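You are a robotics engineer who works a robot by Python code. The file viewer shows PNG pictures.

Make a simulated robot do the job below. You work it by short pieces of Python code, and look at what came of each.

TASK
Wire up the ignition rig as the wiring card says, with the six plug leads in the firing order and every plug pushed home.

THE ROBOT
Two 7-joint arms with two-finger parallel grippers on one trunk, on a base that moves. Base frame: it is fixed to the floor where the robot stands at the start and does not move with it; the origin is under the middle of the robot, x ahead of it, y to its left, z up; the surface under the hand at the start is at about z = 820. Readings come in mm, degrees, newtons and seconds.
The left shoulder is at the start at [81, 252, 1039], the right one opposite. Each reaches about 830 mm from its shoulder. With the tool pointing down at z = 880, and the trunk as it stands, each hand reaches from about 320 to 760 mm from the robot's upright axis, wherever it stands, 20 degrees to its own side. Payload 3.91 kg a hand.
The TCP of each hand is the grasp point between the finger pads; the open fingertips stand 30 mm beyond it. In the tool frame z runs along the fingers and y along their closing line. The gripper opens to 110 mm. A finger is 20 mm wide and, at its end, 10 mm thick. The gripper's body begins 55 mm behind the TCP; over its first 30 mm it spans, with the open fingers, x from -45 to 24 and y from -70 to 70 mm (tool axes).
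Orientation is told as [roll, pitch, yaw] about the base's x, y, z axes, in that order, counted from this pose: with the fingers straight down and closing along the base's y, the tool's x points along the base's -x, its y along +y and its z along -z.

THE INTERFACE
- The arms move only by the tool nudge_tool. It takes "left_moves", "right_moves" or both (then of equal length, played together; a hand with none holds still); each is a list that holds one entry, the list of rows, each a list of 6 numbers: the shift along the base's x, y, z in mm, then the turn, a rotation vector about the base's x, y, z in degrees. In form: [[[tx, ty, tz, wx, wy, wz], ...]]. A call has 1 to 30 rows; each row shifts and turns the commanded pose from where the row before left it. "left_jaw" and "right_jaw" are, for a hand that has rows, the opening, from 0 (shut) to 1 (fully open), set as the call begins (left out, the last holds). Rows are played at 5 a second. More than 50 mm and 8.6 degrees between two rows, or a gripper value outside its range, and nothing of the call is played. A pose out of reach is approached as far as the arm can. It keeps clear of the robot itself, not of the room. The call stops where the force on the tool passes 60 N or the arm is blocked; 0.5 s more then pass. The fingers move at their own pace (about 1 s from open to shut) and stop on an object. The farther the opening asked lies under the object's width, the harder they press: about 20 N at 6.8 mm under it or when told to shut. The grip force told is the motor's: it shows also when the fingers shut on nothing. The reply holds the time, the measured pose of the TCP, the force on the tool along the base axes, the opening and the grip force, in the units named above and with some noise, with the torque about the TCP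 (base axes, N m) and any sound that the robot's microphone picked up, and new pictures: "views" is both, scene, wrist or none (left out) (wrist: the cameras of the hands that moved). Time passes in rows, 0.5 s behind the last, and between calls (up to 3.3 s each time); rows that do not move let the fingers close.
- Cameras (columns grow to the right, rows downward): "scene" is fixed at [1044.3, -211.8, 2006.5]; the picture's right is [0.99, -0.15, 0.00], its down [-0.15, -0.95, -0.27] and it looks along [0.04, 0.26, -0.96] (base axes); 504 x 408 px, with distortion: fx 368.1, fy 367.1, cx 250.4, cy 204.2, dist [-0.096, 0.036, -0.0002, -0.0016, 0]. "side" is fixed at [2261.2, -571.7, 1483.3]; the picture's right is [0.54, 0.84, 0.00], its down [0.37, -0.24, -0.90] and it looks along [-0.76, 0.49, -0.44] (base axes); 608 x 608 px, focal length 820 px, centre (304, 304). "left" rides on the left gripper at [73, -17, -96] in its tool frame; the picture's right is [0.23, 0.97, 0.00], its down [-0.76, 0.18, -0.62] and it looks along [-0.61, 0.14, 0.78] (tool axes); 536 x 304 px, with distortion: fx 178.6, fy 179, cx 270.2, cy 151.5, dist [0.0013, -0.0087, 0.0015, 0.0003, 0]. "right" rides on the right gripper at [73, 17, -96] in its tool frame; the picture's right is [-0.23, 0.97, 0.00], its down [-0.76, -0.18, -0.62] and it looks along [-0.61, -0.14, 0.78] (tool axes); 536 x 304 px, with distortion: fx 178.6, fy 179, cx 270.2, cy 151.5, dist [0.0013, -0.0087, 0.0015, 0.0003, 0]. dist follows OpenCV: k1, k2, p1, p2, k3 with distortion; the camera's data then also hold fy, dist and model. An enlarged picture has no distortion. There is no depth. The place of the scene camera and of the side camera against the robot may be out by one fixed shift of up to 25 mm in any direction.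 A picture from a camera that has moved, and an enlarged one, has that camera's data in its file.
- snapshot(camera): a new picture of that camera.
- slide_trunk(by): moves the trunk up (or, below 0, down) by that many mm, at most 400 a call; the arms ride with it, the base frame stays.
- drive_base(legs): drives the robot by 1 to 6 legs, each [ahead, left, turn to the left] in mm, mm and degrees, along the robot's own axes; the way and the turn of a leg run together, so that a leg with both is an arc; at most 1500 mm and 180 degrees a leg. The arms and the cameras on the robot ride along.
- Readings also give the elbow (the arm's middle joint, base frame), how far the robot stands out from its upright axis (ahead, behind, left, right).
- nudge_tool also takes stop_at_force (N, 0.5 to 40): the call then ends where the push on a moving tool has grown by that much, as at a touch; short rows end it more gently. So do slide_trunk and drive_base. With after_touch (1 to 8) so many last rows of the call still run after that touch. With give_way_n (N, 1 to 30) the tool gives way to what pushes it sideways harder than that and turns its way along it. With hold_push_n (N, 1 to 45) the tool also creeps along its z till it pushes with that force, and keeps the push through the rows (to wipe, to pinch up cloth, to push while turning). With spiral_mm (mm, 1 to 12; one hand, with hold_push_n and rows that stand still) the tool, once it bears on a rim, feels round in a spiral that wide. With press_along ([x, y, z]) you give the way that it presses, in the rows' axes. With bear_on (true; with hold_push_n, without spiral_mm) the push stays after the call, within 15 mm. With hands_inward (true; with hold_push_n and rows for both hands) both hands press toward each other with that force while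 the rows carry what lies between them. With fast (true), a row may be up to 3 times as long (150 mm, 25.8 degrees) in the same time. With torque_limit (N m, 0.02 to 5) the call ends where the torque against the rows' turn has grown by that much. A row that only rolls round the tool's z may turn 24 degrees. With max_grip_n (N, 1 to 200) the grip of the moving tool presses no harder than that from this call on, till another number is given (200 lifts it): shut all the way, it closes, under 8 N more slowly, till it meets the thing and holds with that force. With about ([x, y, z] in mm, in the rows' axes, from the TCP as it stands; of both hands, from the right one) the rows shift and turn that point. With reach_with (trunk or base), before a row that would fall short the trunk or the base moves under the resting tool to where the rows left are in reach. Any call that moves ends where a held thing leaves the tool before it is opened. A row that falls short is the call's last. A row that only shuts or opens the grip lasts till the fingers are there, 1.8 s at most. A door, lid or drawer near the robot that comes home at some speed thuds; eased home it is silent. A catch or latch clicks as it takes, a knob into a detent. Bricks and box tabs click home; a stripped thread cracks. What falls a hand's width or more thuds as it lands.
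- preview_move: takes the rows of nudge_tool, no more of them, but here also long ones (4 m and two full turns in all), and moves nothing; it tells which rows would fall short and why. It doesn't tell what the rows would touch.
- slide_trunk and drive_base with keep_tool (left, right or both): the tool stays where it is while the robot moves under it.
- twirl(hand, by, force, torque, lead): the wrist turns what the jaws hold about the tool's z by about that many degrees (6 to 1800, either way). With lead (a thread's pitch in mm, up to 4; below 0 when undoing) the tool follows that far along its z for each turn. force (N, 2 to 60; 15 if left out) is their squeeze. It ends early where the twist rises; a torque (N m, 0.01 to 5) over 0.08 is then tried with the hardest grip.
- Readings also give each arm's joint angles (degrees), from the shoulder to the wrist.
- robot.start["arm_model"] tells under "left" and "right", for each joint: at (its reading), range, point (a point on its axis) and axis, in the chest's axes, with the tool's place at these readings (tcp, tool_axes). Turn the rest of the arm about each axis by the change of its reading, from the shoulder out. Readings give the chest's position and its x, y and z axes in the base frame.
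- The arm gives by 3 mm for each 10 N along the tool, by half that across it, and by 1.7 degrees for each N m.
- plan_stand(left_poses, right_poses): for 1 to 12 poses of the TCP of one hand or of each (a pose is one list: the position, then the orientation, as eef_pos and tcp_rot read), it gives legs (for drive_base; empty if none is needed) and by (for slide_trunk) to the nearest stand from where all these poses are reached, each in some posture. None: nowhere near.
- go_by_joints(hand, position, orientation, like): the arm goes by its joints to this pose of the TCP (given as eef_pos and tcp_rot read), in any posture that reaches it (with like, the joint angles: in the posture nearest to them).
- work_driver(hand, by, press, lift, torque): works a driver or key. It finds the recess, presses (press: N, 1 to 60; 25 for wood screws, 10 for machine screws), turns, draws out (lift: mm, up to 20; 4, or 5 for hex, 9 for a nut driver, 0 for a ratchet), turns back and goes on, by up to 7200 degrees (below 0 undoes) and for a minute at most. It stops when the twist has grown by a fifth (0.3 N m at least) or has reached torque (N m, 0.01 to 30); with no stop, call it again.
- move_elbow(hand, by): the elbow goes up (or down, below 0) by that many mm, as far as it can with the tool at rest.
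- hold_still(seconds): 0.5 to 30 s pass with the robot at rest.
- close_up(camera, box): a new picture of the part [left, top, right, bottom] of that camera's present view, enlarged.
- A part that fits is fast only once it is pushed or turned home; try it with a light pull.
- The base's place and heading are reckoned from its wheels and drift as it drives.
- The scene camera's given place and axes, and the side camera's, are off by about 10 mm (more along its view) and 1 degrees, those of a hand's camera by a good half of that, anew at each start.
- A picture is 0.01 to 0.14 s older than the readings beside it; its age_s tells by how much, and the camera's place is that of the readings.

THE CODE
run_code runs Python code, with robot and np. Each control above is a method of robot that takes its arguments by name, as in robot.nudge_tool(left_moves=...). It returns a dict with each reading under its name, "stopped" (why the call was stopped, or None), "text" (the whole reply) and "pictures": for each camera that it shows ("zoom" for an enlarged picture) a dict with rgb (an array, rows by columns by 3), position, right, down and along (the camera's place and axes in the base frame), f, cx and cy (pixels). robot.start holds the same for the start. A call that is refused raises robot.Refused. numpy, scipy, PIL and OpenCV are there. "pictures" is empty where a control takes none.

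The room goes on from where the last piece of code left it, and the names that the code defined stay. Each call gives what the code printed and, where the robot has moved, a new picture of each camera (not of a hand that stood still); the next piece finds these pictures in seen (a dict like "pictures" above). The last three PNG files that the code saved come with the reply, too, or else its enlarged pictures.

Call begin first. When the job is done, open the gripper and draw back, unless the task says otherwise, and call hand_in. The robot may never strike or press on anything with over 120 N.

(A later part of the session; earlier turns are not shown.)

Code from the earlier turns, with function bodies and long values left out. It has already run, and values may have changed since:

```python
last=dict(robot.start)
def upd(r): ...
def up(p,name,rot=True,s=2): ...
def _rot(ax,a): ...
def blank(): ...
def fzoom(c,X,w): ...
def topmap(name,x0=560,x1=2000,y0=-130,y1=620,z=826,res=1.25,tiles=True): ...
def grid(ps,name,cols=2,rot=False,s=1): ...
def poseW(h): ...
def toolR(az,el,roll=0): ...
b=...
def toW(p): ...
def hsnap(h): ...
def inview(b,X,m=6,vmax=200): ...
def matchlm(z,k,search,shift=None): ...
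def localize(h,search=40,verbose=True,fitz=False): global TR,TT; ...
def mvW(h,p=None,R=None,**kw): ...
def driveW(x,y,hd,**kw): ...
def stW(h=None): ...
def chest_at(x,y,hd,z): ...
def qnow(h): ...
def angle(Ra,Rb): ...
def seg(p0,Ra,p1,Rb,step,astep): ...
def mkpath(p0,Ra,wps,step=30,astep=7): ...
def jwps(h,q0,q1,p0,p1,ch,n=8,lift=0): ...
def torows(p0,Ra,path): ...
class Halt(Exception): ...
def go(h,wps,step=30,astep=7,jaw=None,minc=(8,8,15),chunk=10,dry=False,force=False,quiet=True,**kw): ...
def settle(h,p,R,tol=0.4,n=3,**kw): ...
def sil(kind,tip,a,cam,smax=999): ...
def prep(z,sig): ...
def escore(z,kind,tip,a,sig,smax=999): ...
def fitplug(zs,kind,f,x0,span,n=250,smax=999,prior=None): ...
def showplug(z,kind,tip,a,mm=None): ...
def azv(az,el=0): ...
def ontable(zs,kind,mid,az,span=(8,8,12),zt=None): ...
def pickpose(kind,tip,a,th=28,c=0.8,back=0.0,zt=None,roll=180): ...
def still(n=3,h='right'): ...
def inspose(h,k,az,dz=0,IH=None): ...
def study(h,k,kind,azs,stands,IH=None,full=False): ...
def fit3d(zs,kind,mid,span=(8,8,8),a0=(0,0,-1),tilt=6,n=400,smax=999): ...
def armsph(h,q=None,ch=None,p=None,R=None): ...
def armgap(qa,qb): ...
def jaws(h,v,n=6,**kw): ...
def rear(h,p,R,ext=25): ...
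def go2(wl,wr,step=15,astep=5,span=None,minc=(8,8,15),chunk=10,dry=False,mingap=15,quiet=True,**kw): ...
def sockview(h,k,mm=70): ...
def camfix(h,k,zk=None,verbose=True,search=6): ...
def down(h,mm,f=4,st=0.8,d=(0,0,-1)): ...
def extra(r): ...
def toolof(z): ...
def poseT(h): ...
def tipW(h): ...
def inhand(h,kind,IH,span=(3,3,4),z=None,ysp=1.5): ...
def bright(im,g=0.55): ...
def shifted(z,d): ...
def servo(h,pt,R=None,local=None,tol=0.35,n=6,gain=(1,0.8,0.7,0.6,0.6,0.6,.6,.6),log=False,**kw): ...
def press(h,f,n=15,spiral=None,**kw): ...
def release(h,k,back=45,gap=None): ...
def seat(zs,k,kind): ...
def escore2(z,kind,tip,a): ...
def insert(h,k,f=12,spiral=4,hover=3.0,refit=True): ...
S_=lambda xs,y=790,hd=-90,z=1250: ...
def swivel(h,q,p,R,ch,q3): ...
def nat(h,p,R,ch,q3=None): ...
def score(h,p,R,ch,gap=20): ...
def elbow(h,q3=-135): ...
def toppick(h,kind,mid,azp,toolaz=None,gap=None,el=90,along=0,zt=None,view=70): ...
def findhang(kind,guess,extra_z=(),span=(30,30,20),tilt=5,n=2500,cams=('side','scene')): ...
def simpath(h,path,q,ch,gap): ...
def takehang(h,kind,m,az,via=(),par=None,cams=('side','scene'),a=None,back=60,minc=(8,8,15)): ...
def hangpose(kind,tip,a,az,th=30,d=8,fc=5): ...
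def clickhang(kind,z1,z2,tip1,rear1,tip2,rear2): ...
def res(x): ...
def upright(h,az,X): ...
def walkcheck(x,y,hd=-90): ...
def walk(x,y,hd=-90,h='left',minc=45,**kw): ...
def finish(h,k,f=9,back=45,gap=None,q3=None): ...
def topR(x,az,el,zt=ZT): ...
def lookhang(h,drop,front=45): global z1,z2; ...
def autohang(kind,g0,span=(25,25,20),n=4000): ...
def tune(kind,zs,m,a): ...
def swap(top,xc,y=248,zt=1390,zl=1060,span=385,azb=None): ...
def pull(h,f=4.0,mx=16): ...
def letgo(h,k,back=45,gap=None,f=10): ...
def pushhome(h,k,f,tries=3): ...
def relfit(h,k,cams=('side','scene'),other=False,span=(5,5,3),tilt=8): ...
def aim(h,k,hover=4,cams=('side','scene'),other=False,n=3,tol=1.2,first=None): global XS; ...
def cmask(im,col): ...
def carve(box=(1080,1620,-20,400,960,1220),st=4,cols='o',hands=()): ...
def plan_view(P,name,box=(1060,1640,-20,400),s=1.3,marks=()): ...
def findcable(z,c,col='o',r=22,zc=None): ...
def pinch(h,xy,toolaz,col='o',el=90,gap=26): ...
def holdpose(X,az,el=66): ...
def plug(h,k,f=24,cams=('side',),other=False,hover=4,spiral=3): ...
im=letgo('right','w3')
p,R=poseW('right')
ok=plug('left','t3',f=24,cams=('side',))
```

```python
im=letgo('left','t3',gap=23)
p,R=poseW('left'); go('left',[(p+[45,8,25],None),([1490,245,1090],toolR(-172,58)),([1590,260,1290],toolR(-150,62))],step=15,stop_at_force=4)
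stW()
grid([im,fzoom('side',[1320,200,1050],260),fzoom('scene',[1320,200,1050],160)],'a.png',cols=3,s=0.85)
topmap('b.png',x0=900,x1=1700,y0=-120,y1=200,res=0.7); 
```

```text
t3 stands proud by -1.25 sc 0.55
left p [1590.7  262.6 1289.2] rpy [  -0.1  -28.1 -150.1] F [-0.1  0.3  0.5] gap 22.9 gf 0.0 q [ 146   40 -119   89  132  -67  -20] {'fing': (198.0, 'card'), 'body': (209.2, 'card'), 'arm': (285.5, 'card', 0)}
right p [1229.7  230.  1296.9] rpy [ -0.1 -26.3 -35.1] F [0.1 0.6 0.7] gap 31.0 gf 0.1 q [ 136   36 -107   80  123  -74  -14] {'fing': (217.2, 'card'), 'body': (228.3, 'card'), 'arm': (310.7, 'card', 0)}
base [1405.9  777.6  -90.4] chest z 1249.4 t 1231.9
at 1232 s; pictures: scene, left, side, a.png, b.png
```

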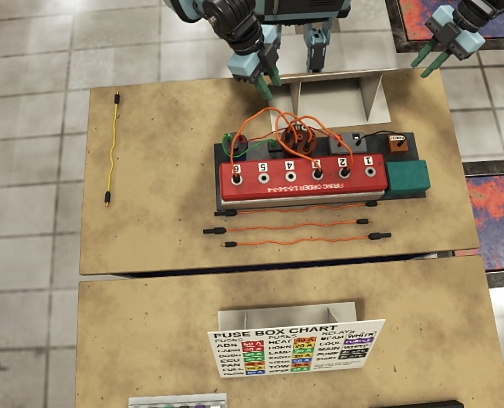

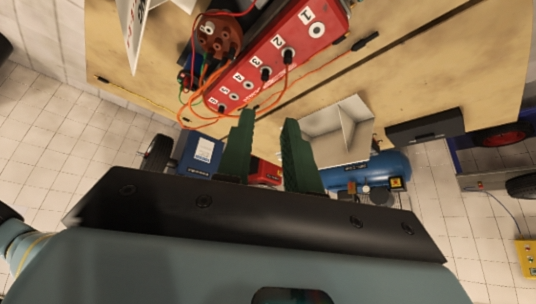

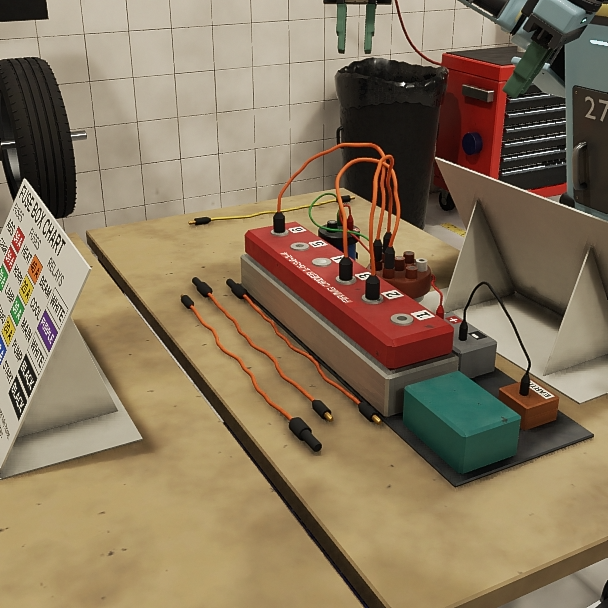

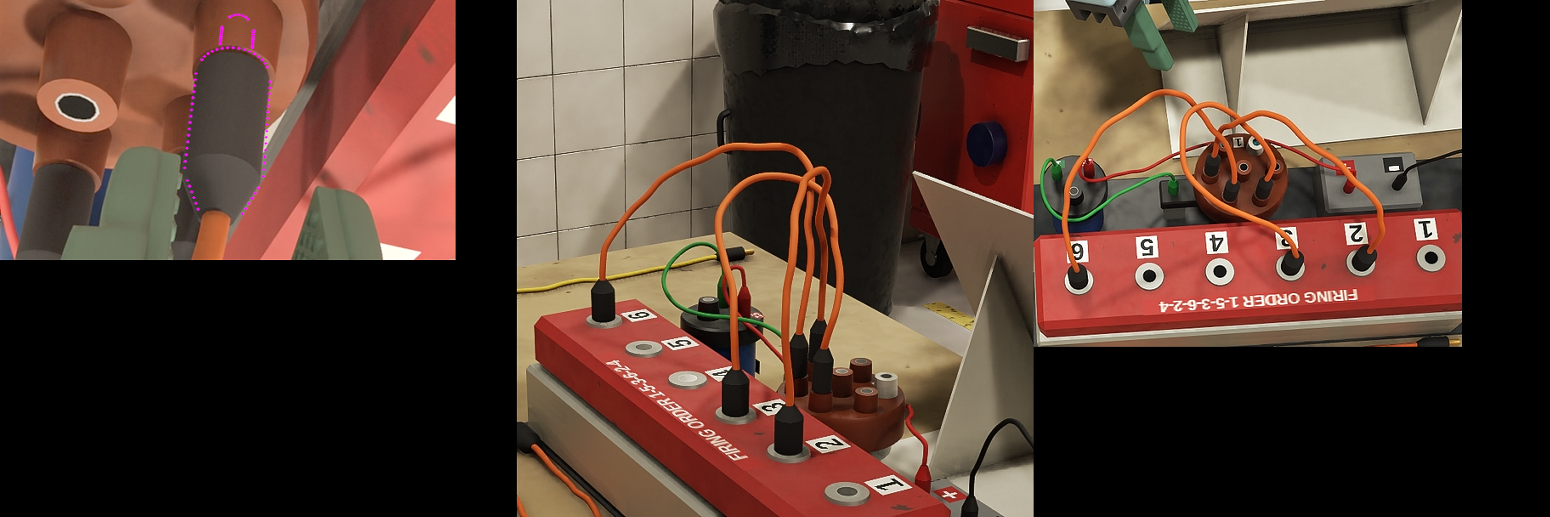

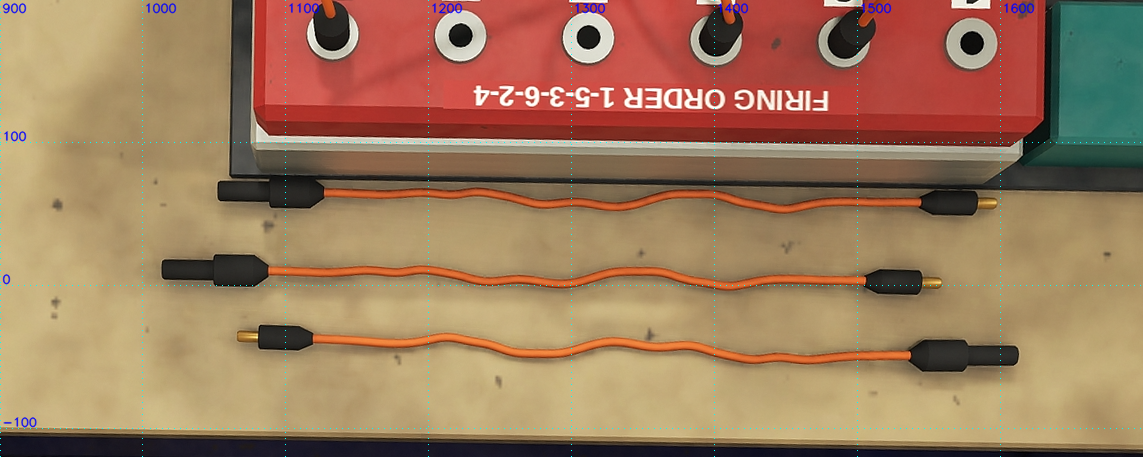

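```python
print({k:v for k,v in last.items() if 'stand' in k or 'out' in k or 'chest' in k})
print(last['text'][-700:])
T={'O5':(1064,10),'O6':(1095,-37),'O4':(1066,65)}
for s in [(880,810,-137,1170),(900,790,-120,1170),(950,780,-110,1170),(950,780,-100,1170),(950,780,-90,1170),(950,780,-90,1100),(900,810,-137,1100)]:
    ch=chest_at(*s); out=[]
    for k,xy in T.items():
        for az,el,ro in ((0,90,0),(0,70,0),(180,90,0),(180,90,25),(180,90,-25),(0,80,25),(0,80,-25)):
            p,R=topR(xy,az,el); R2=_rot([1,0,0],np.radians(ro))@R; p=p+R@[0,0,20]-R2@[0,0,20]
            sc=score('left',p,R2,ch,40)
            if sc[0]>0: out.append((k,az,el,ro,sc[0]))
    print(s,out)
```

```text
{'stands out': [592.0, 280.0, 527.0, 500.0], 'chest position': [1402.0, 787.7, 1249.4], 'chest axes': [[0.0315, -0.98, -0.1964], [0.9995, 0.0321, 0.0], [0.0063, -0.1963, 0.9805]], "left joints allow a turn about the tool's z of": [160.0, -210.0], "right joints allow a turn about the tool's z of": [200.0, -160.0], 'left hand out of reach, approached as far as the arm can': 'row 5 (row 5: joint 1, 6 at its end (1 is at the shoulder); short by 13.0 mm and 1.0 degrees)'}
[145.7, 40.3, -118.8, 89.3, 131.5, -66.7, -20.0]
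left_elbow: [1854.5, 582.5, 1425.5]
right_eef_pos: [1246.4, 234.1, 1296.9]
right_tcp_rot: [-0.1, -26.3, -32.9]
right_force: [0.1, 0.6, 0.7]
right_ft_torque: [0.01, -0.04, -0.05]
right_finger_gap: 31.0
right_grasp_force: 0.1
right_joint angles: [136.5, 35.9, -106.8, 79.5, 122.9, -74.2, -13.8]
right_elbow: [985.5, 517.8, 1402.7]
left joints allow a turn about the tool's z of: [160.0, -210.0]
trunk travel left (down, up): [-499.0, 15.0]
robot x, y, heading: [1401.2, 788.1, -88.2]
stands out: [592.0, 280.0, 527.0, 500.0]
chest position: [1402.0, 787.7, 1249.4]
chest axes: [[0.0315, -0.98, -0.1964], [0.9995, 0.0321, 0.0], [0.0063, -0.1963, 0.9805]]
(880, 810, -137, 1170) [('O5', 0, 90, 0, 36), ('O5', 0, 70, 0, 59), ('O5', 180, 90, 0, 36), ('O5', 0, 80, -25, 14), ('O6', 0, 90, 0, 2), ('O6', 0, 70, 0, 20), ('O6', 180, 90, 0, 1), ('O6', 180, 90, -25, 11), ('O6', 0, 80, -25, 15), ('O4', 0, 90, 0, 3), ('O4', 0, 70, 0, 39), ('O4', 180, 90, 0, 3), ('O4', 180, 90, 25, 31), ('O4', 0, 80, 25, 48), ('O4', 0, 80, -25, 9)]
(900, 790, -120, 1170) [('O5', 0, 90, 0, 29), ('O5', 0, 70, 0, 53), ('O5', 180, 90, 0, 29), ('O5', 0, 80, -25, 14), ('O6', 180, 90, -25, 4), ('O6', 0, 80, -25, 7), ('O4', 0, 90, 0, 3), ('O4', 0, 70, 0, 39), ('O4', 180, 90, 0, 3), ('O4', 0, 80, -25, 5)]
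(950, 780, -110, 1170) [('O5', 0, 80, -25, 14), ('O6', 0, 80, -25, 4), ('O4', 0, 90, 0, 3), ('O4', 0, 70, 0, 39), ('O4', 180, 90, 0, 3)]
(950, 780, -100, 1170) [('O5', 0, 80, -25, 14), ('O4', 0, 90, 0, 3), ('O4', 180, 90, 0, 3)]
(950, 780, -90, 1170) [('O4', 0, 80, -25, 9)]
(950, 780, -90, 1100) [('O5', 0, 80, -25, 14)]
(900, 810, -137, 1100) [('O5', 0, 90, 0, 14), ('O5', 0, 70, 0, 33), ('O5', 180, 90, 0, 14), ('O5', 0, 80, -25, 9), ('O6', 0, 90, 0, 20), ('O6', 0, 70, 0, 34), ('O6', 180, 90, 0, 20), ('O4', 0, 90, 0, 3), ('O4', 0, 70, 0, 26), ('O4', 180, 90, 0, 3), ('O4', 180, 90, 25, 10), ('O4', 0, 80, 25, 19)]
at 1232 s; pictures: none, as the robot has not moved
```

```python
def poly(P,n=8):
    P=np.array(P,float); return np.vstack([np.linspace(a,b,n) for a,b in zip(P[:-1],P[1:])])
ARCH=poly([(1318,227,979),(1300,235,1090),(1225,240,1130),(1150,200,1085),(1132,140,1020),(1136,134,987)])
def archgap(h,q,ch,p,R):
    S=armsph(h,q,ch,p,R); C,r=(S[0],S[1]) if isinstance(S,tuple) else (S[:,:3],S[:,3])
    return float((np.linalg.norm(np.array(C)[:,None]-ARCH[None],axis=2).min(1)-np.array(r)).min())
for s in [(880,815,-137,1170),(820,815,-137,1150),(780,815,-140,1150),(840,815,-150,1150),(900,815,-150,1150),(780,815,-130,1130)]:
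    ch=chest_at(*s); out=[]
    for k,xy in T.items():
        for az,el,ro in ((0,80,0),(0,65,0),(0,50,0)):
            p,R=topR(xy,az,el)
            sc=score('left',p,R,ch,40)
            if sc[0]>0: out.append('%s el%d sc%d arch%d %s'%(k,el,sc[0],archgap('left',sc[1],ch,p,R),sc[1].astype(int).tolist()))
    print(s); print('   '+'\n   '.join(out))
```

```text
(880, 815, -137, 1170)
   O5 el80 sc47 arch10 [103, 73, -100, 55, 90, -76, 120]
   O5 el65 sc68 arch41 [101, 67, -100, 53, 78, -84, 127]
   O5 el50 sc82 arch64 [99, 59, -100, 46, 68, -92, 129]
   O4 el80 sc19 arch-6 [103, 83, -100, 76, 86, -76, 131]
   O4 el65 sc50 arch12 [102, 77, -100, 74, 76, -87, 138]
   O4 el50 sc69 arch38 [99, 69, -100, 70, 67, -97, 142]
(820, 815, -137, 1150)
   O5 el80 sc50 arch26 [107, 80, -101, 56, 90, -77, 114]
   O5 el65 sc72 arch57 [105, 75, -100, 57, 77, -84, 122]
   O5 el50 sc84 arch74 [103, 69, -101, 54, 67, -92, 127]
   O6 el65 sc16 arch77 [102, 62, -100, 23, 83, -80, 102]
   O4 el80 sc19 arch1 [107, 91, -100, 77, 86, -77, 124]
   O4 el65 sc50 arch32 [106, 85, -100, 77, 74, -87, 133]
   O4 el50 sc72 arch57 [102, 78, -100, 75, 65, -96, 138]
(780, 815, -140, 1150)
   O5 el80 sc57 arch43 [104, 87, -100, 55, 93, -75, 108]
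   O5 el65 sc78 arch75 [103, 83, -100, 58, 78, -81, 118]
   O5 el50 sc88 arch94 [100, 78, -100, 57, 67, -88, 125]
   O6 el65 sc14 arch90 [99, 69, -100, 23, 86, -77, 98]
   O6 el50 sc16 arch125 [97, 64, -101, 23, 72, -80, 106]
   O4 el80 sc19 arch17 [104, 98, -100, 75, 88, -75, 118]
   O4 el65 sc50 arch49 [104, 94, -101, 78, 75, -83, 128]
   O4 el50 sc80 arch80 [100, 87, -100, 77, 65, -92, 135]
(840, 815, -150, 1150)
   O5 el80 sc57 arch28 [102, 100, -101, 63, 94, -73, 114]
   O5 el65 sc77 arch57 [100, 95, -100, 65, 80, -81, 124]
   O5 el50 sc88 arch74 [97, 88, -100, 64, 70, -89, 131]
   O6 el80 sc51 arch45 [94, 88, -100, 35, 105, -73, 96]
   O6 el65 sc69 arch69 [96, 86, -100, 41, 87, -77, 109]
   O6 el50 sc67 arch101 [94, 80, -100, 40, 74, -82, 117]
   O4 el80 sc19 arch11 [102, 109, -101, 82, 89, -72, 123]
   O4 el65 sc50 arch38 [99, 104, -100, 83, 78, -81, 134]
   O4 el50 sc80 arch63 [97, 97, -101, 82, 69, -91, 140]
(900, 815, -150, 1150)
   O5 el80 sc47 arch6 [104, 95, -100, 67, 91, -76, 122]
   O5 el65 sc66 arch31 [103, 90, -101, 67, 79, -85, 130]
   O5 el50 sc78 arch43 [99, 82, -100, 63, 70, -93, 134]
   O6 el80 sc51 arch21 [100, 87, -100, 43, 98, -75, 106]
   O6 el65 sc66 arch43 [100, 82, -100, 45, 83, -81, 116]
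   O6 el50 sc69 arch69 [97, 75, -100, 41, 72, -87, 121]
   O4 el80 sc19 arch-5 [103, 104, -100, 85, 87, -75, 131]
   O4 el65 sc50 arch11 [103, 98, -100, 84, 77, -86, 140]
   O4 el50 sc71 arch30 [99, 90, -100, 82, 70, -96, 145]
(780, 815, -130, 1130)
   O5 el80 sc49 arch26 [112, 73, -100, 50, 89, -80, 109]
   O5 el65 sc71 arch66 [111, 68, -100, 52, 75, -86, 117]
   O5 el50 sc84 arch95 [107, 62, -100, 50, 64, -93, 122]
   O4 el80 sc19 arch9 [113, 84, -100, 73, 85, -81, 120]
   O4 el65 sc50 arch43 [111, 79, -100, 74, 73, -89, 128]
   O4 el50 sc69 arch72 [109, 73, -101, 73, 63, -98, 133]
at 1232 s; pictures: none, as the robot has not moved
```

```python
go('right',[([1080,430,1290],toolR(-90,70)),([960,640,1150],toolR(-130,68))],step=28)
b=hsnap('right'); stW('right')
up(b,'a.png',rot=True,s=2)
```

```text
plan right 19 ik False [ 111  126  -68  142  104 -103   55] lim 2 q6 73 {'fing': (196.0, 'card', 3), 'body': (211.5, 'card', 2), 'arm': (304.3, 'card', 0, 1)} right hand would fall short: row 14, 15, 16, 17, 18, 19 (row 14: joint 4 at its end (1 is at the shoulder); short by 10.0 mm and 1.0 degrees; the last pose is in reach with the trunk moved by -150.0 mm; with reach_with the robot looks for a place from which th
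Traceback (most recent call last):
  File "code136", line 1, in <module>
    go('right',[([1080,430,1290],toolR(-90,70)),([960,640,1150],toolR(-130,68))],step=28)
    ~~^^^^^^^^^^^^^^^^^^^^^^^^^^^^^^^^^^^^^^^^^^^^^^^^^^^^^^^^^^^^^^^^^^^^^^^^^^^^^^^^^^^
  File "code34", line 42, in go
    if (bad or 'every row' not in txt) and not force: raise Halt('path refused')
                                                      ^^^^^^^^^^^^^^^^^^^^^^^^^^
Halt: path refused
at 1232 s; pictures: scene, side
```

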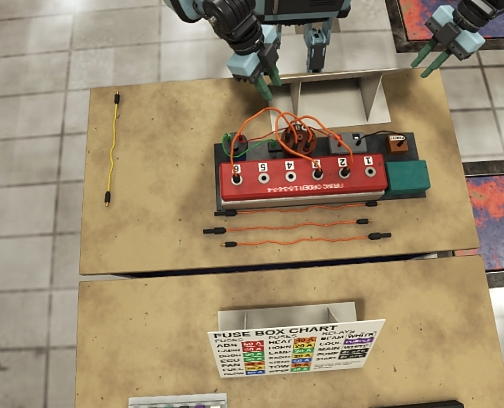

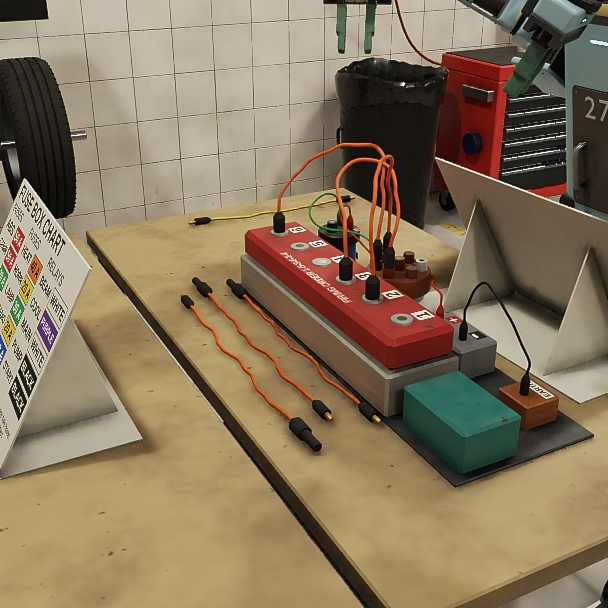

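```python
walk(1080,930,-145,'left'); stW()
b=hsnap('right'); up(b,'a.png',rot=True,s=2)
b2=hsnap('left'); up(b2,'b.png',rot=True,s=2)
```

```text
walk 5.7s (184.7, 'card', 'left', 'fing') localize: too few []
located [1078.1  922.1 -145. ]
left p [ 762.5  475.3 1290.4] rpy [  0.1 -28.1 155.2] F [ 0.  -0.3  0. ] gap 22.9 gf 0.0 q [ 146   40 -119   89  132  -67  -20] {'fing': (439.7, 'table'), 'body': (441.2, 'card'), 'arm': (269.1, 'card', 9)}
right p [ 528.5  751.9 1297.4] rpy [ -0.  -26.4 -89.8] F [-1.4  0.1 -0.1] gap 31.0 gf 0.2 q [ 136   36 -107   80  123  -74  -14] {'fing': (481.7, 'table'), 'body': (502.8, 'table'), 'arm': (601.0, 'table', 0)}
base [1078.1  922.1 -145. ] chest z 1248.5 t 1237.6
at 1238 s; pictures: scene, right, left, side, a.png, b.png
```

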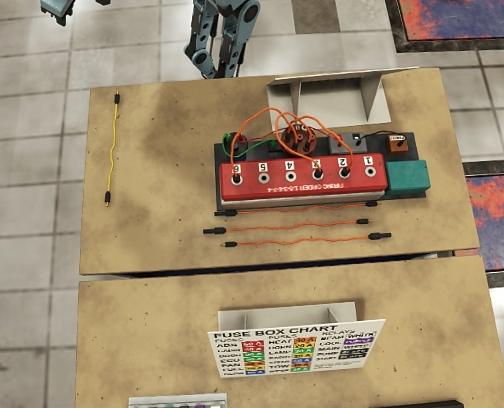

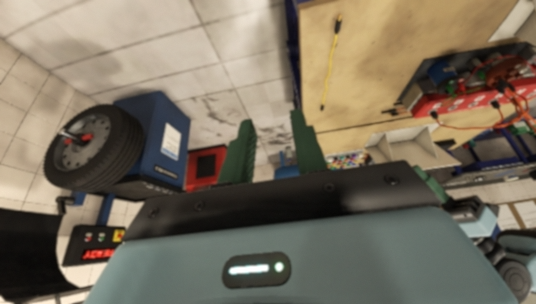

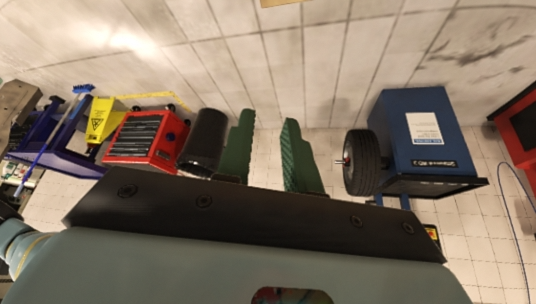

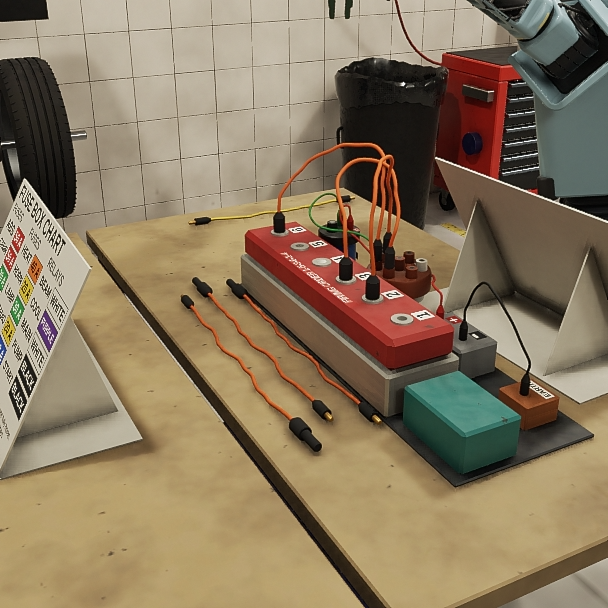

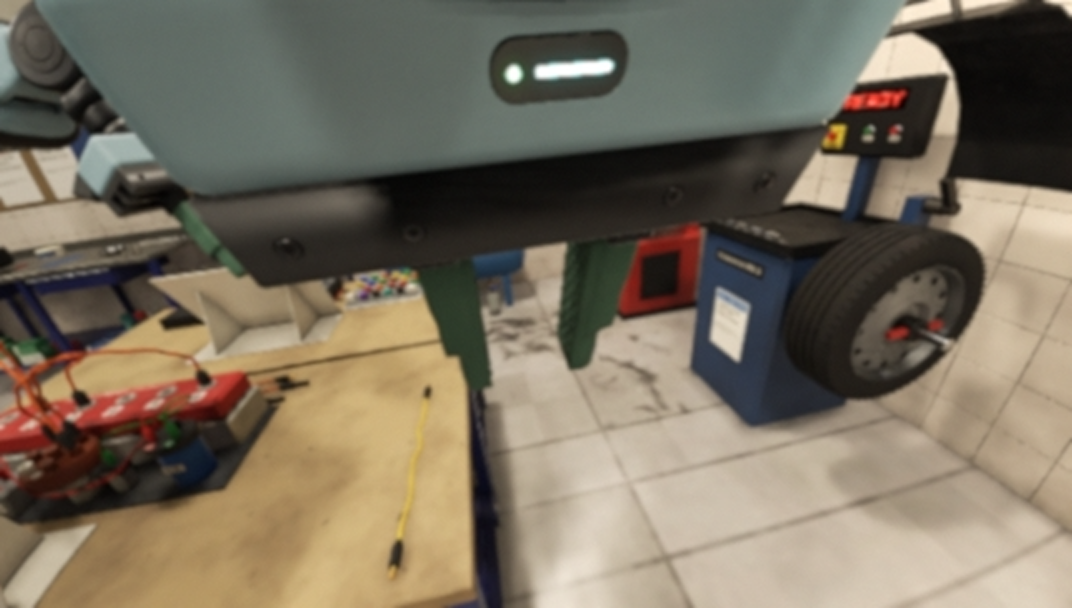

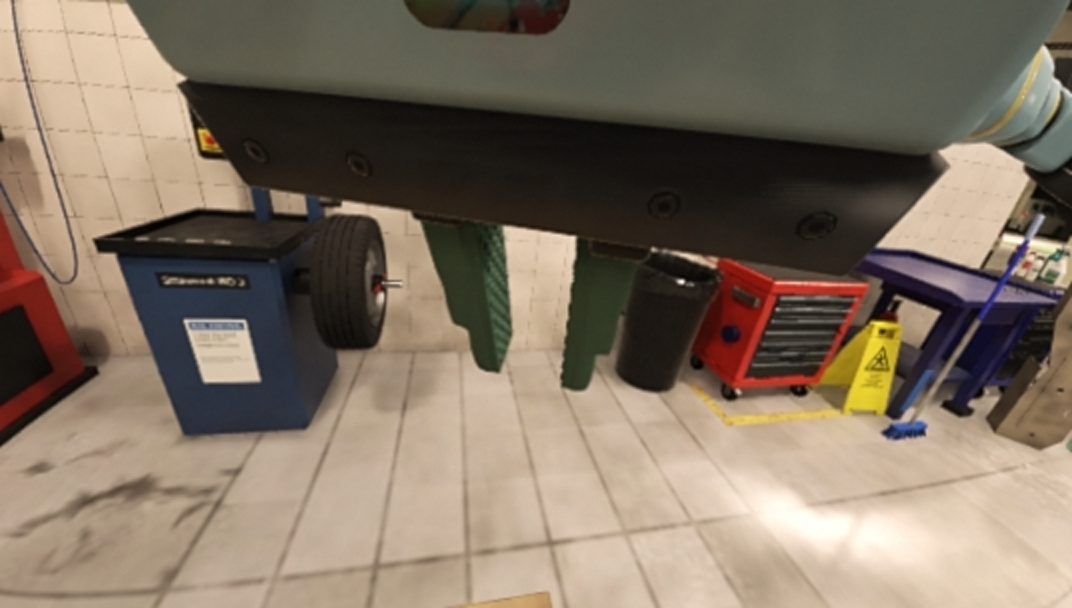

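```python
for h,ys in (('right',(120,200)),('left',(-100,-180))):
  for y in ys:
    for zc in (1250,1195,1150):
        ch=chest_at(385,y,0,zc); out=[]
        for k,xy in T.items():
            for el in (85,65):
                p,R=topR(xy,0,el); sc=score(h,p,R,ch,40)
                out.append('%s/%d:%d(q4 %s)'%(k,el,sc[0],None if sc[1] is None else int(sc[1][3])))
        print(h,y,zc,' '.join(out))
topmap('b.png',x0=500,x1=1300,y0=-700,y1=300,res=1.5,tiles=False);
```

```text
right 120 1250 O5/85:-99(q4 None) O5/65:50(q4 35) O6/85:-99(q4 None) O6/65:-99(q4 None) O4/85:-99(q4 None) O4/65:-99(q4 None)
right 120 1195 O5/85:-17(q4 12) O5/65:79(q4 63) O6/85:-99(q4 None) O6/65:99(q4 54) O4/85:-99(q4 None) O4/65:50(q4 55)
right 120 1150 O5/85:51(q4 39) O5/65:79(q4 71) O6/85:-99(q4 None) O6/65:99(q4 64) O4/85:10(q4 23) O4/65:50(q4 64)
right 200 1250 O5/85:-99(q4 None) O5/65:78(q4 44) O6/85:-99(q4 None) O6/65:1(q4 18) O4/85:-99(q4 None) O4/65:50(q4 37)
right 200 1195 O5/85:46(q4 33) O5/65:79(q4 68) O6/85:-99(q4 None) O6/65:99(q4 57) O4/85:10(q4 21) O4/65:50(q4 64)
right 200 1150 O5/85:51(q4 48) O5/65:79(q4 76) O6/85:25(q4 26) O6/65:99(q4 67) O4/85:10(q4 42) O4/65:50(q4 73)
left -100 1250 O5/85:-99(q4 None) O5/65:50(q4 35) O6/85:-99(q4 None) O6/65:-99(q4 None) O4/85:-99(q4 None) O4/65:50(q4 41)
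left -100 1195 O5/85:-99(q4 None) O5/65:79(q4 62) O6/85:-99(q4 None) O6/65:70(q4 41) O4/85:10(q4 28) O4/65:50(q4 66)
left -100 1150 O5/85:51(q4 39) O5/65:79(q4 71) O6/85:-99(q4 None) O6/65:99(q4 54) O4/85:10(q4 45) O4/65:50(q4 74)
left -180 1250 O5/85:-99(q4 None) O5/65:78(q4 44) O6/85:-99(q4 None) O6/65:-99(q4 None) O4/85:-99(q4 None) O4/65:50(q4 45)
left -180 1195 O5/85:45(q4 33) O5/65:79(q4 68) O6/85:-99(q4 None) O6/65:99(q4 53) O4/85:10(q4 34) O4/65:50(q4 69)
left -180 1150 O5/85:51(q4 48) O5/65:79(q4 76) O6/85:-99(q4 None) O6/65:99(q4 63) O4/85:10(q4 48) O4/65:50(q4 77)
at 1238 s; pictures: b.png
```

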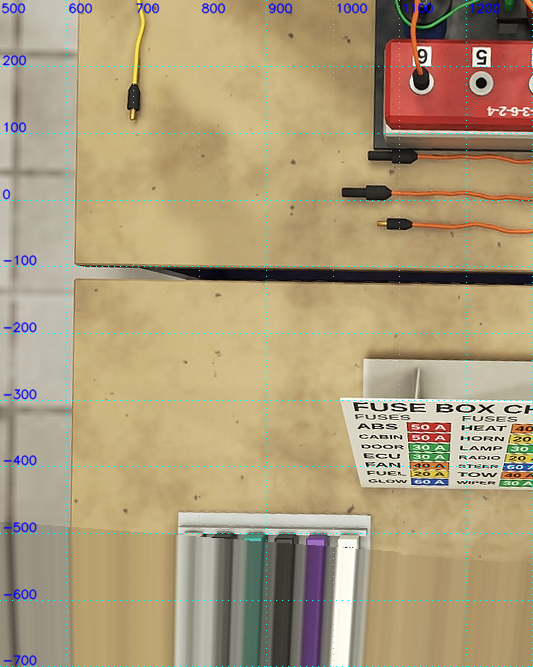

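```python
def route(pts):
    for x,y,hd in pts:
        w=walkcheck(x,y,hd)
        if w[0]<45: print(w); raise Halt('near')
        r=driveW(x,y,hd)
        if isinstance(r,dict) and r.get('stopped'): print(r['stopped']); raise Halt('drive stopped')
route([(450,950,-120),(260,600,-60)])
walk(340,200,0,'left'); localize('right'); stW(); blank()
```

```text
walk 5.0s (319.6, 'fuse', 'right', 'fing') located [350.7 199.5   0.7]
loc right n 11 / 11 shift [-2.42 -5.66] rot -0.07 res 0.78
loc right n 11 / 11 shift [-0.04  0.02] rot 0.00 res 0.79
left p [ 864.2  397.  1289.8] rpy [  0.  -28.2 -59.1] F [ 0.5  0.4 -1.4] gap 22.9 gf 0.0 q [ 146   40 -119   89  132  -67  -20] {'fing': (391.8, 'Pc1'), 'body': (410.8, 'Pc1'), 'arm': (453.4, 'table', 10)}
right p [ 903.1   34.5 1297.8] rpy [  0.  -26.2  56. ] F [-0.1  0.8  0.7] gap 31.0 gf 0.1 q [ 136   36 -107   80  123  -74  -14] {'fing': (328.7, 'fuse'), 'body': (324.0, 'fuse'), 'arm': (373.6, 'fuse', 0)}
base [353.1 203.9   0.8] chest z 1248.9 t 1253.1
at 1253 s; pictures: scene, right, left, side, z.png
```

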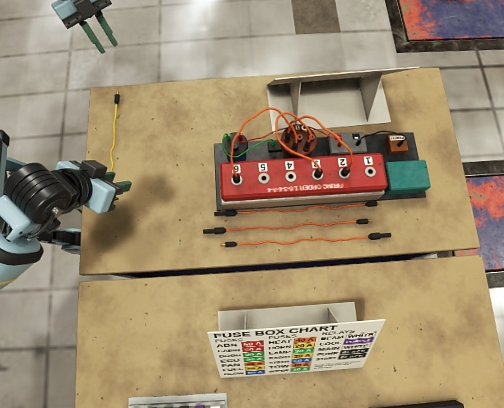

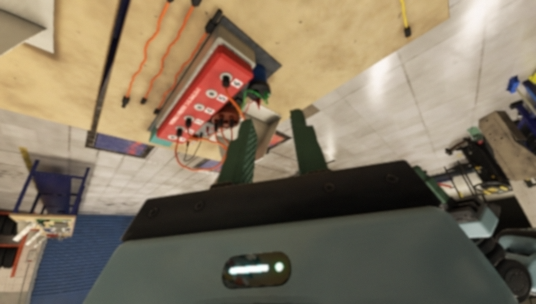

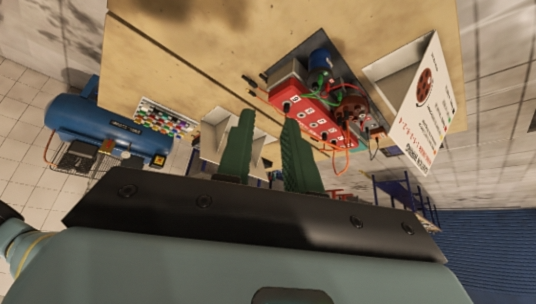

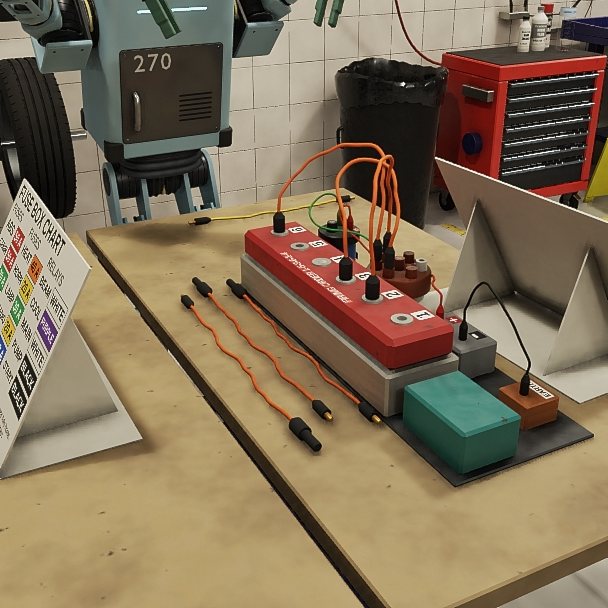

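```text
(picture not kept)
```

```python
r=upd(robot.slide_trunk(by=-85)); print(r['stopped']); stW()
z=fzoom('scene',[1064,10,830],84)
x,sc,tip,a=ontable([z],'b',[1064,10],180,span=(10,10,12)); print(x,sc)
p,R=topR(x,0,68); go('right',[(p+[-60,0,250],R),(p+[0,0,20],R),(p+[0,0,1],R)],dry=True); blank()
```

```text
None
left p [ 864.9  396.6 1208.5] rpy [  0.  -28.3 -58.9] F [ 0.3 -0.5  0.4] gap 22.9 gf 0.0 q [121  43 -56  98 101 -98   0] {'fing': (331.9, 'Pc1'), 'body': (349.4, 'Pc1'), 'arm': (302.0, 'table', 9)}
right p [ 900.6   35.3 1216.4] rpy [ -0.1 -26.4  55.9] F [-0.2  0.8  1.3] gap 31.0 gf 0.0 q [ 120   35  -53   90   93 -103    1] {'fing': (292.6, 'red'), 'body': (272.4, 'fuse'), 'arm': (256.2, 'fuse', 4)}
base [353.1 203.9   0.8] chest z 1156.8 t 1254.7
[1064.51    9.53  179.14] 0.9113304160205644
plan right 17 ik True [ 96  23 -74  62  57 -71  39] lim 13 q6 71 {'fing': (2.2, 'table', 16), 'body': (21.8, 'table', 16), 'arm': (74.0, 'red', 0, 16)} every row is in reach
at 1255 s; pictures: scene, right, left, side, z.png
```

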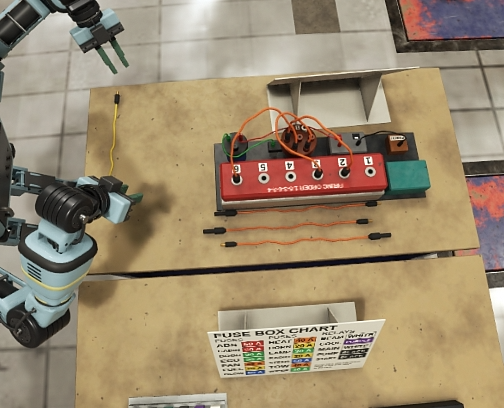

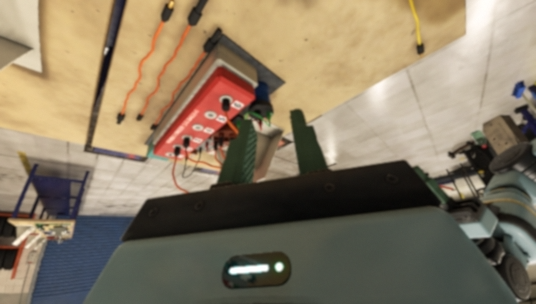

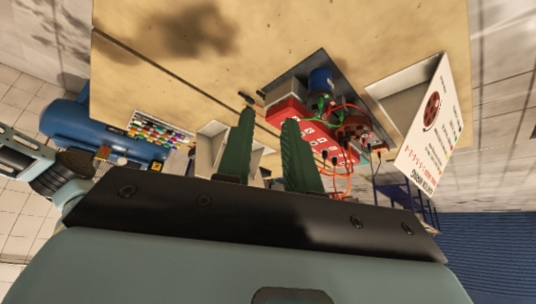

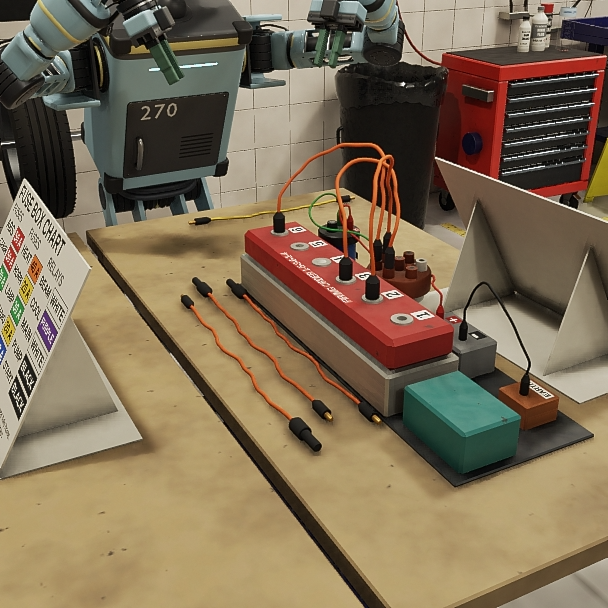

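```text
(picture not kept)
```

```python
go('right',[(p+[-60,0,200],R)],jaw=40/110)
toppick('right','b',x[:2],x[2],0,el=68); stW('right')
```

```text
plug [1068.42   11.76  179.37] sc 0.58
gap 20.5
right p [1060.2   12.   853.6] rpy [ -0.1 -21.6  -0.4] F [-0.1 -0.4  0.2] gap 20.5 gf 20.4 q [ 96  21 -73  58  56 -71  38] {'fing': (2.5, 'table'), 'body': (14.9, 'grey'), 'arm': (66.7, 'red', 0)}
base [353.1 203.9   0.8] chest z 1157.1 t 1266.9
at 1267 s; pictures: scene, right, left, side, a.png
```

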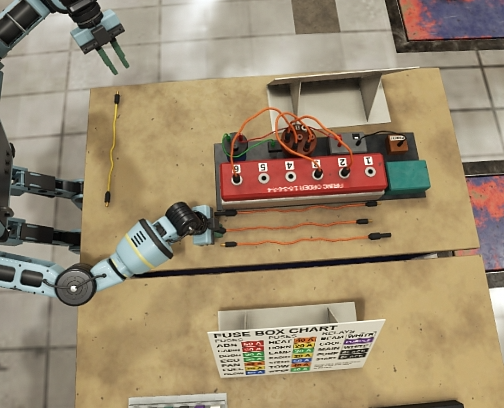

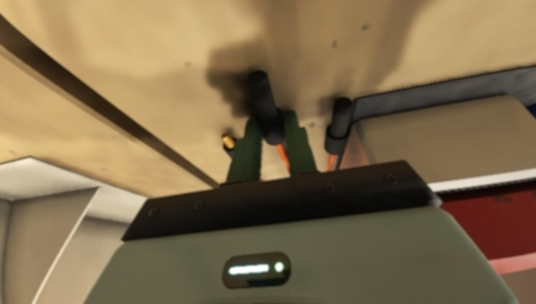

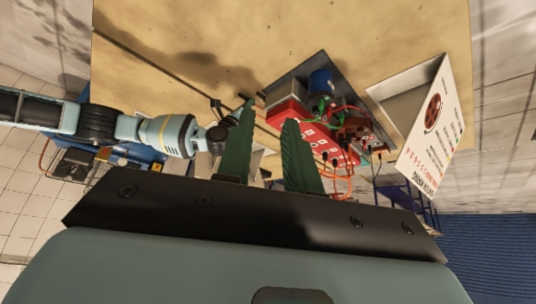

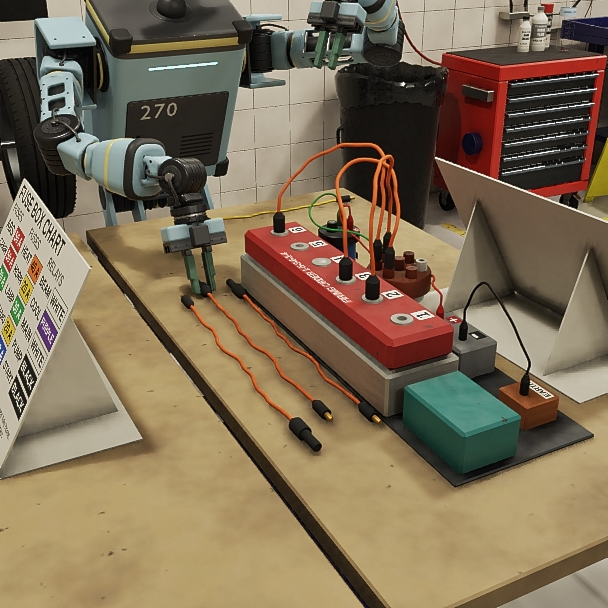

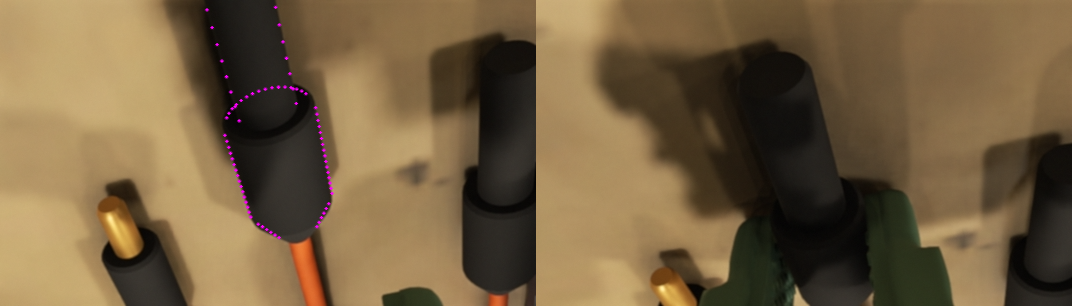

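```python
go('right',[([1040,12,880],None)],step=12,minc=(0,5,15))
go('right',[([950,12,1000],None),([870,12,1200],toolR(0,62))],step=22)
r=upd(robot.slide_trunk(by=float(1250-last['chest position'][2]))); print(r['stopped'])
go('right',[([860,15,1400],toolR(10,56))],step=20)
stW(); blank()
```

```text
None
left p [ 865.4  395.4 1298.4] rpy [  0.2 -28.4 -59.2] F [ 0.1 -0.6  0.5] gap 22.9 gf 0.0 q [  95   33  -43   87   87 -106   -8] {'fing': (397.5, 'Pc1'), 'body': (416.6, 'Pc1'), 'arm': (382.4, 'table', 8)}
right p [ 858.8   14.8 1405.3] rpy [  0.4 -34.2   9.8] F [ 0.5  0.7 -0.1] gap 20.5 gf 19.9 q [ 122   35  -66   89   84 -102   44] {'fing': (391.1, 'fuse'), 'body': (403.1, 'fuse'), 'arm': (412.7, 'fuse', 7)}
base [353.1 203.9   0.8] chest z 1257.3 t 1276.4
at 1277 s; pictures: scene, right, left, side, z.png
```

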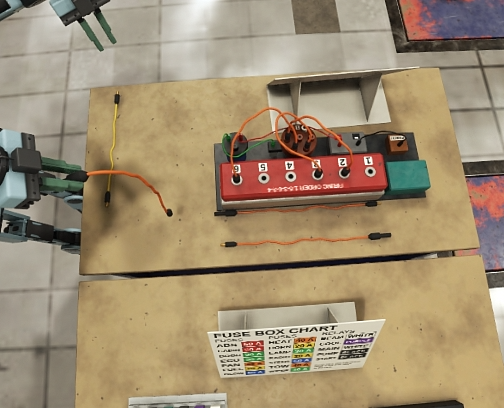

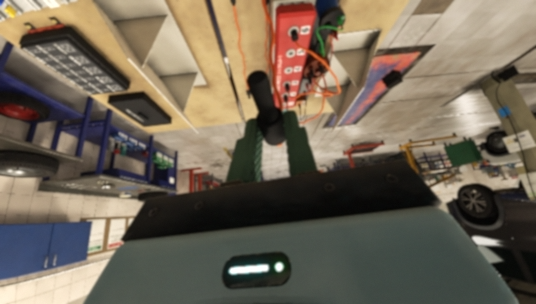

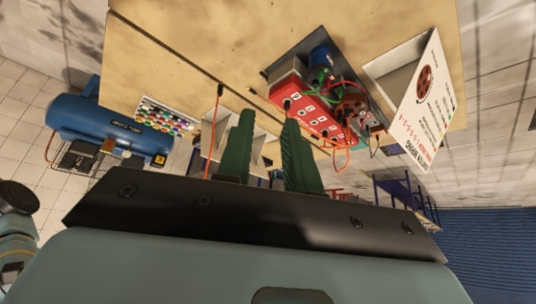

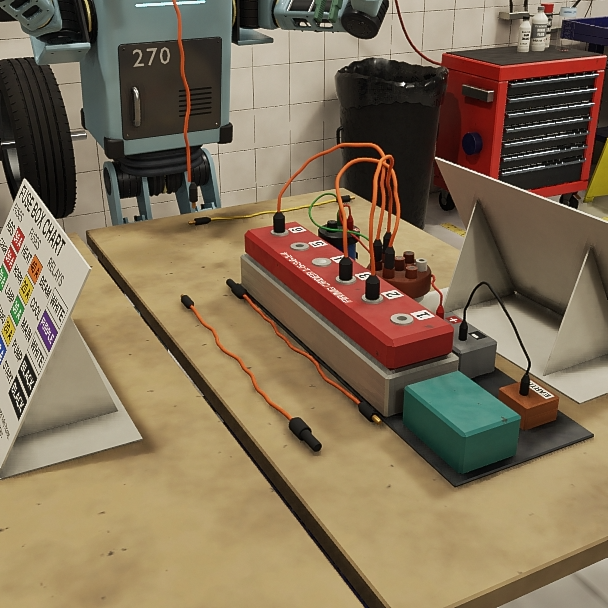

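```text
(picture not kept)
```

```python
elbow('left',-100)
route([(270,600,-45),(450,900,-90)])
walk(900,790,-90,'left')
go2([([1100,280,1260],toolR(-152,60))],[([810,260,1400],toolR(-20,56))],step=10,astep=3)
upd(robot.hold_still(seconds=30))
g0=lookhang('right',405,70); stW()
```

```text
DRIVE STOPPED stopped in leg 1: the robot was blocked (the scanner: something stands in the base's way); the commanded pose is now the measured one
walk 7.0s (250.7, 'card', 'left', 'body') localize: too few []
localize: too few []
NOT LOCATED [639.6 854.1 -88. ]
Traceback (most recent call last):
  File "code143", line 3, in <module>
    walk(900,790,-90,'left')
    ~~~~^^^^^^^^^^^^^^^^^^^^
  File "code69", line 17, in walk
    if not ok: raise Halt('not located')
               ^^^^^^^^^^^^^^^^^^^^^^^^^
Halt: not located
at 1306 s; pictures: scene, right, left, side, 2574_zoom.png, 2575_zoom.png, 2576_zoom.png
```

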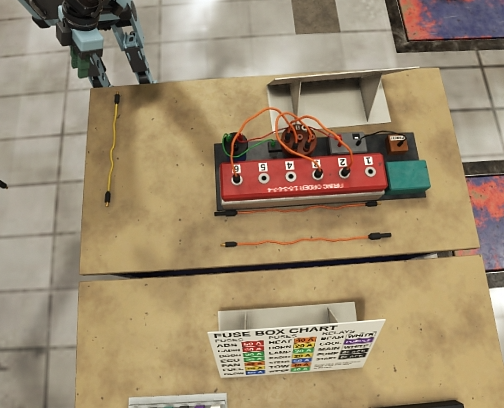

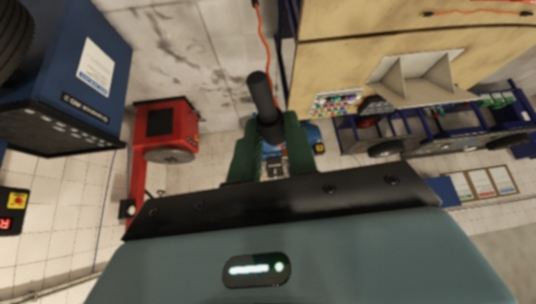

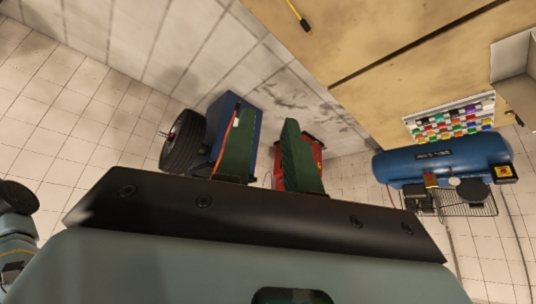

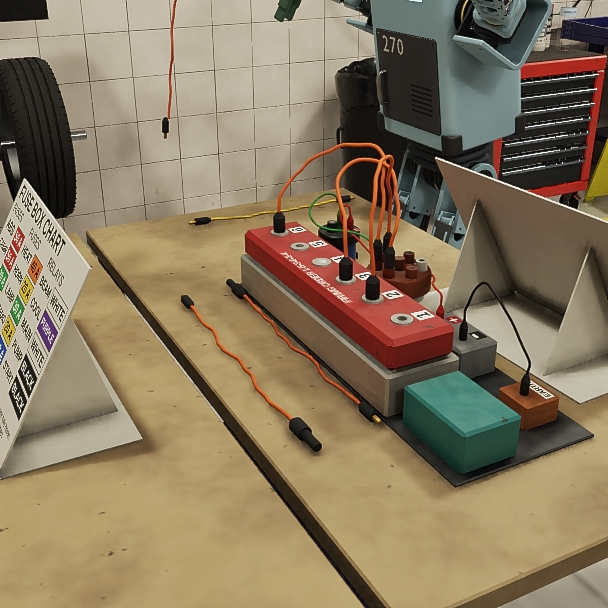

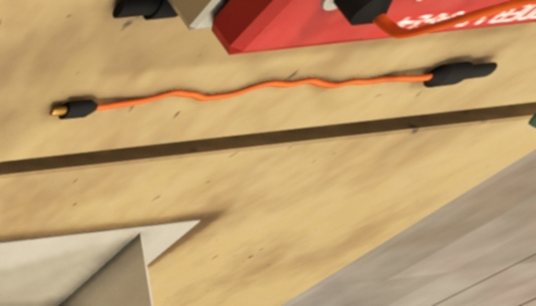

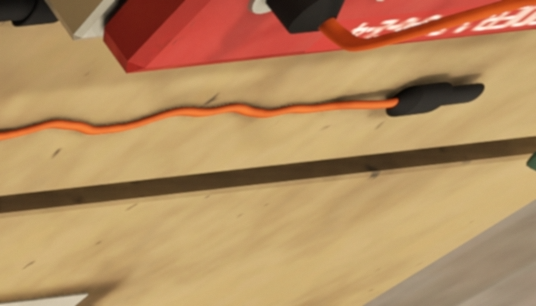

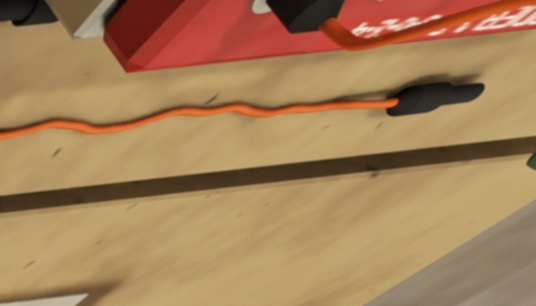

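```python
print(last['text'][:400])
route([(640,980,-90),(930,980,-90)])
walk(925,800,-90,'right')
stW(); blank()
```

```text
clock: 1301.9
left_eef_pos: [864.0, 305.6, 1299.5]
left_tcp_rot: [0.1, -28.3, -146.9]
left_force: [0.0, 0.5, 0.6]
left_ft_torque: [0.0, 0.01, 0.01]
left_finger_gap: 22.9
left_grasp_force: 0.1
left_joint angles: [129.5, 42.5, -99.4, 87.0, 119.2, -75.4, -14.8]
left_elbow: [1117.0, 595.6, 1387.3]
right_eef_pos: [482.3, 295.7, 1405.0]
right_tcp_rot: [0.5, -34.3, -78.1]
right_force: [-0.7, 0.2, -1.4]
r
walk 2.7s (230.2, 'card', 'left', 'fing') localize: too few []
localize: too few []
NOT LOCATED [923.4 800.4 -89.6]
Traceback (most recent call last):
  File "code144", line 3, in <module>
    walk(925,800,-90,'right')
    ~~~~^^^^^^^^^^^^^^^^^^^^^
  File "code69", line 17, in walk
    if not ok: raise Halt('not located')
               ^^^^^^^^^^^^^^^^^^^^^^^^^
Halt: not located
at 1323 s; pictures: scene, right, left, side, 2590_zoom.png, 2591_zoom.png, 2592_zoom.png
```

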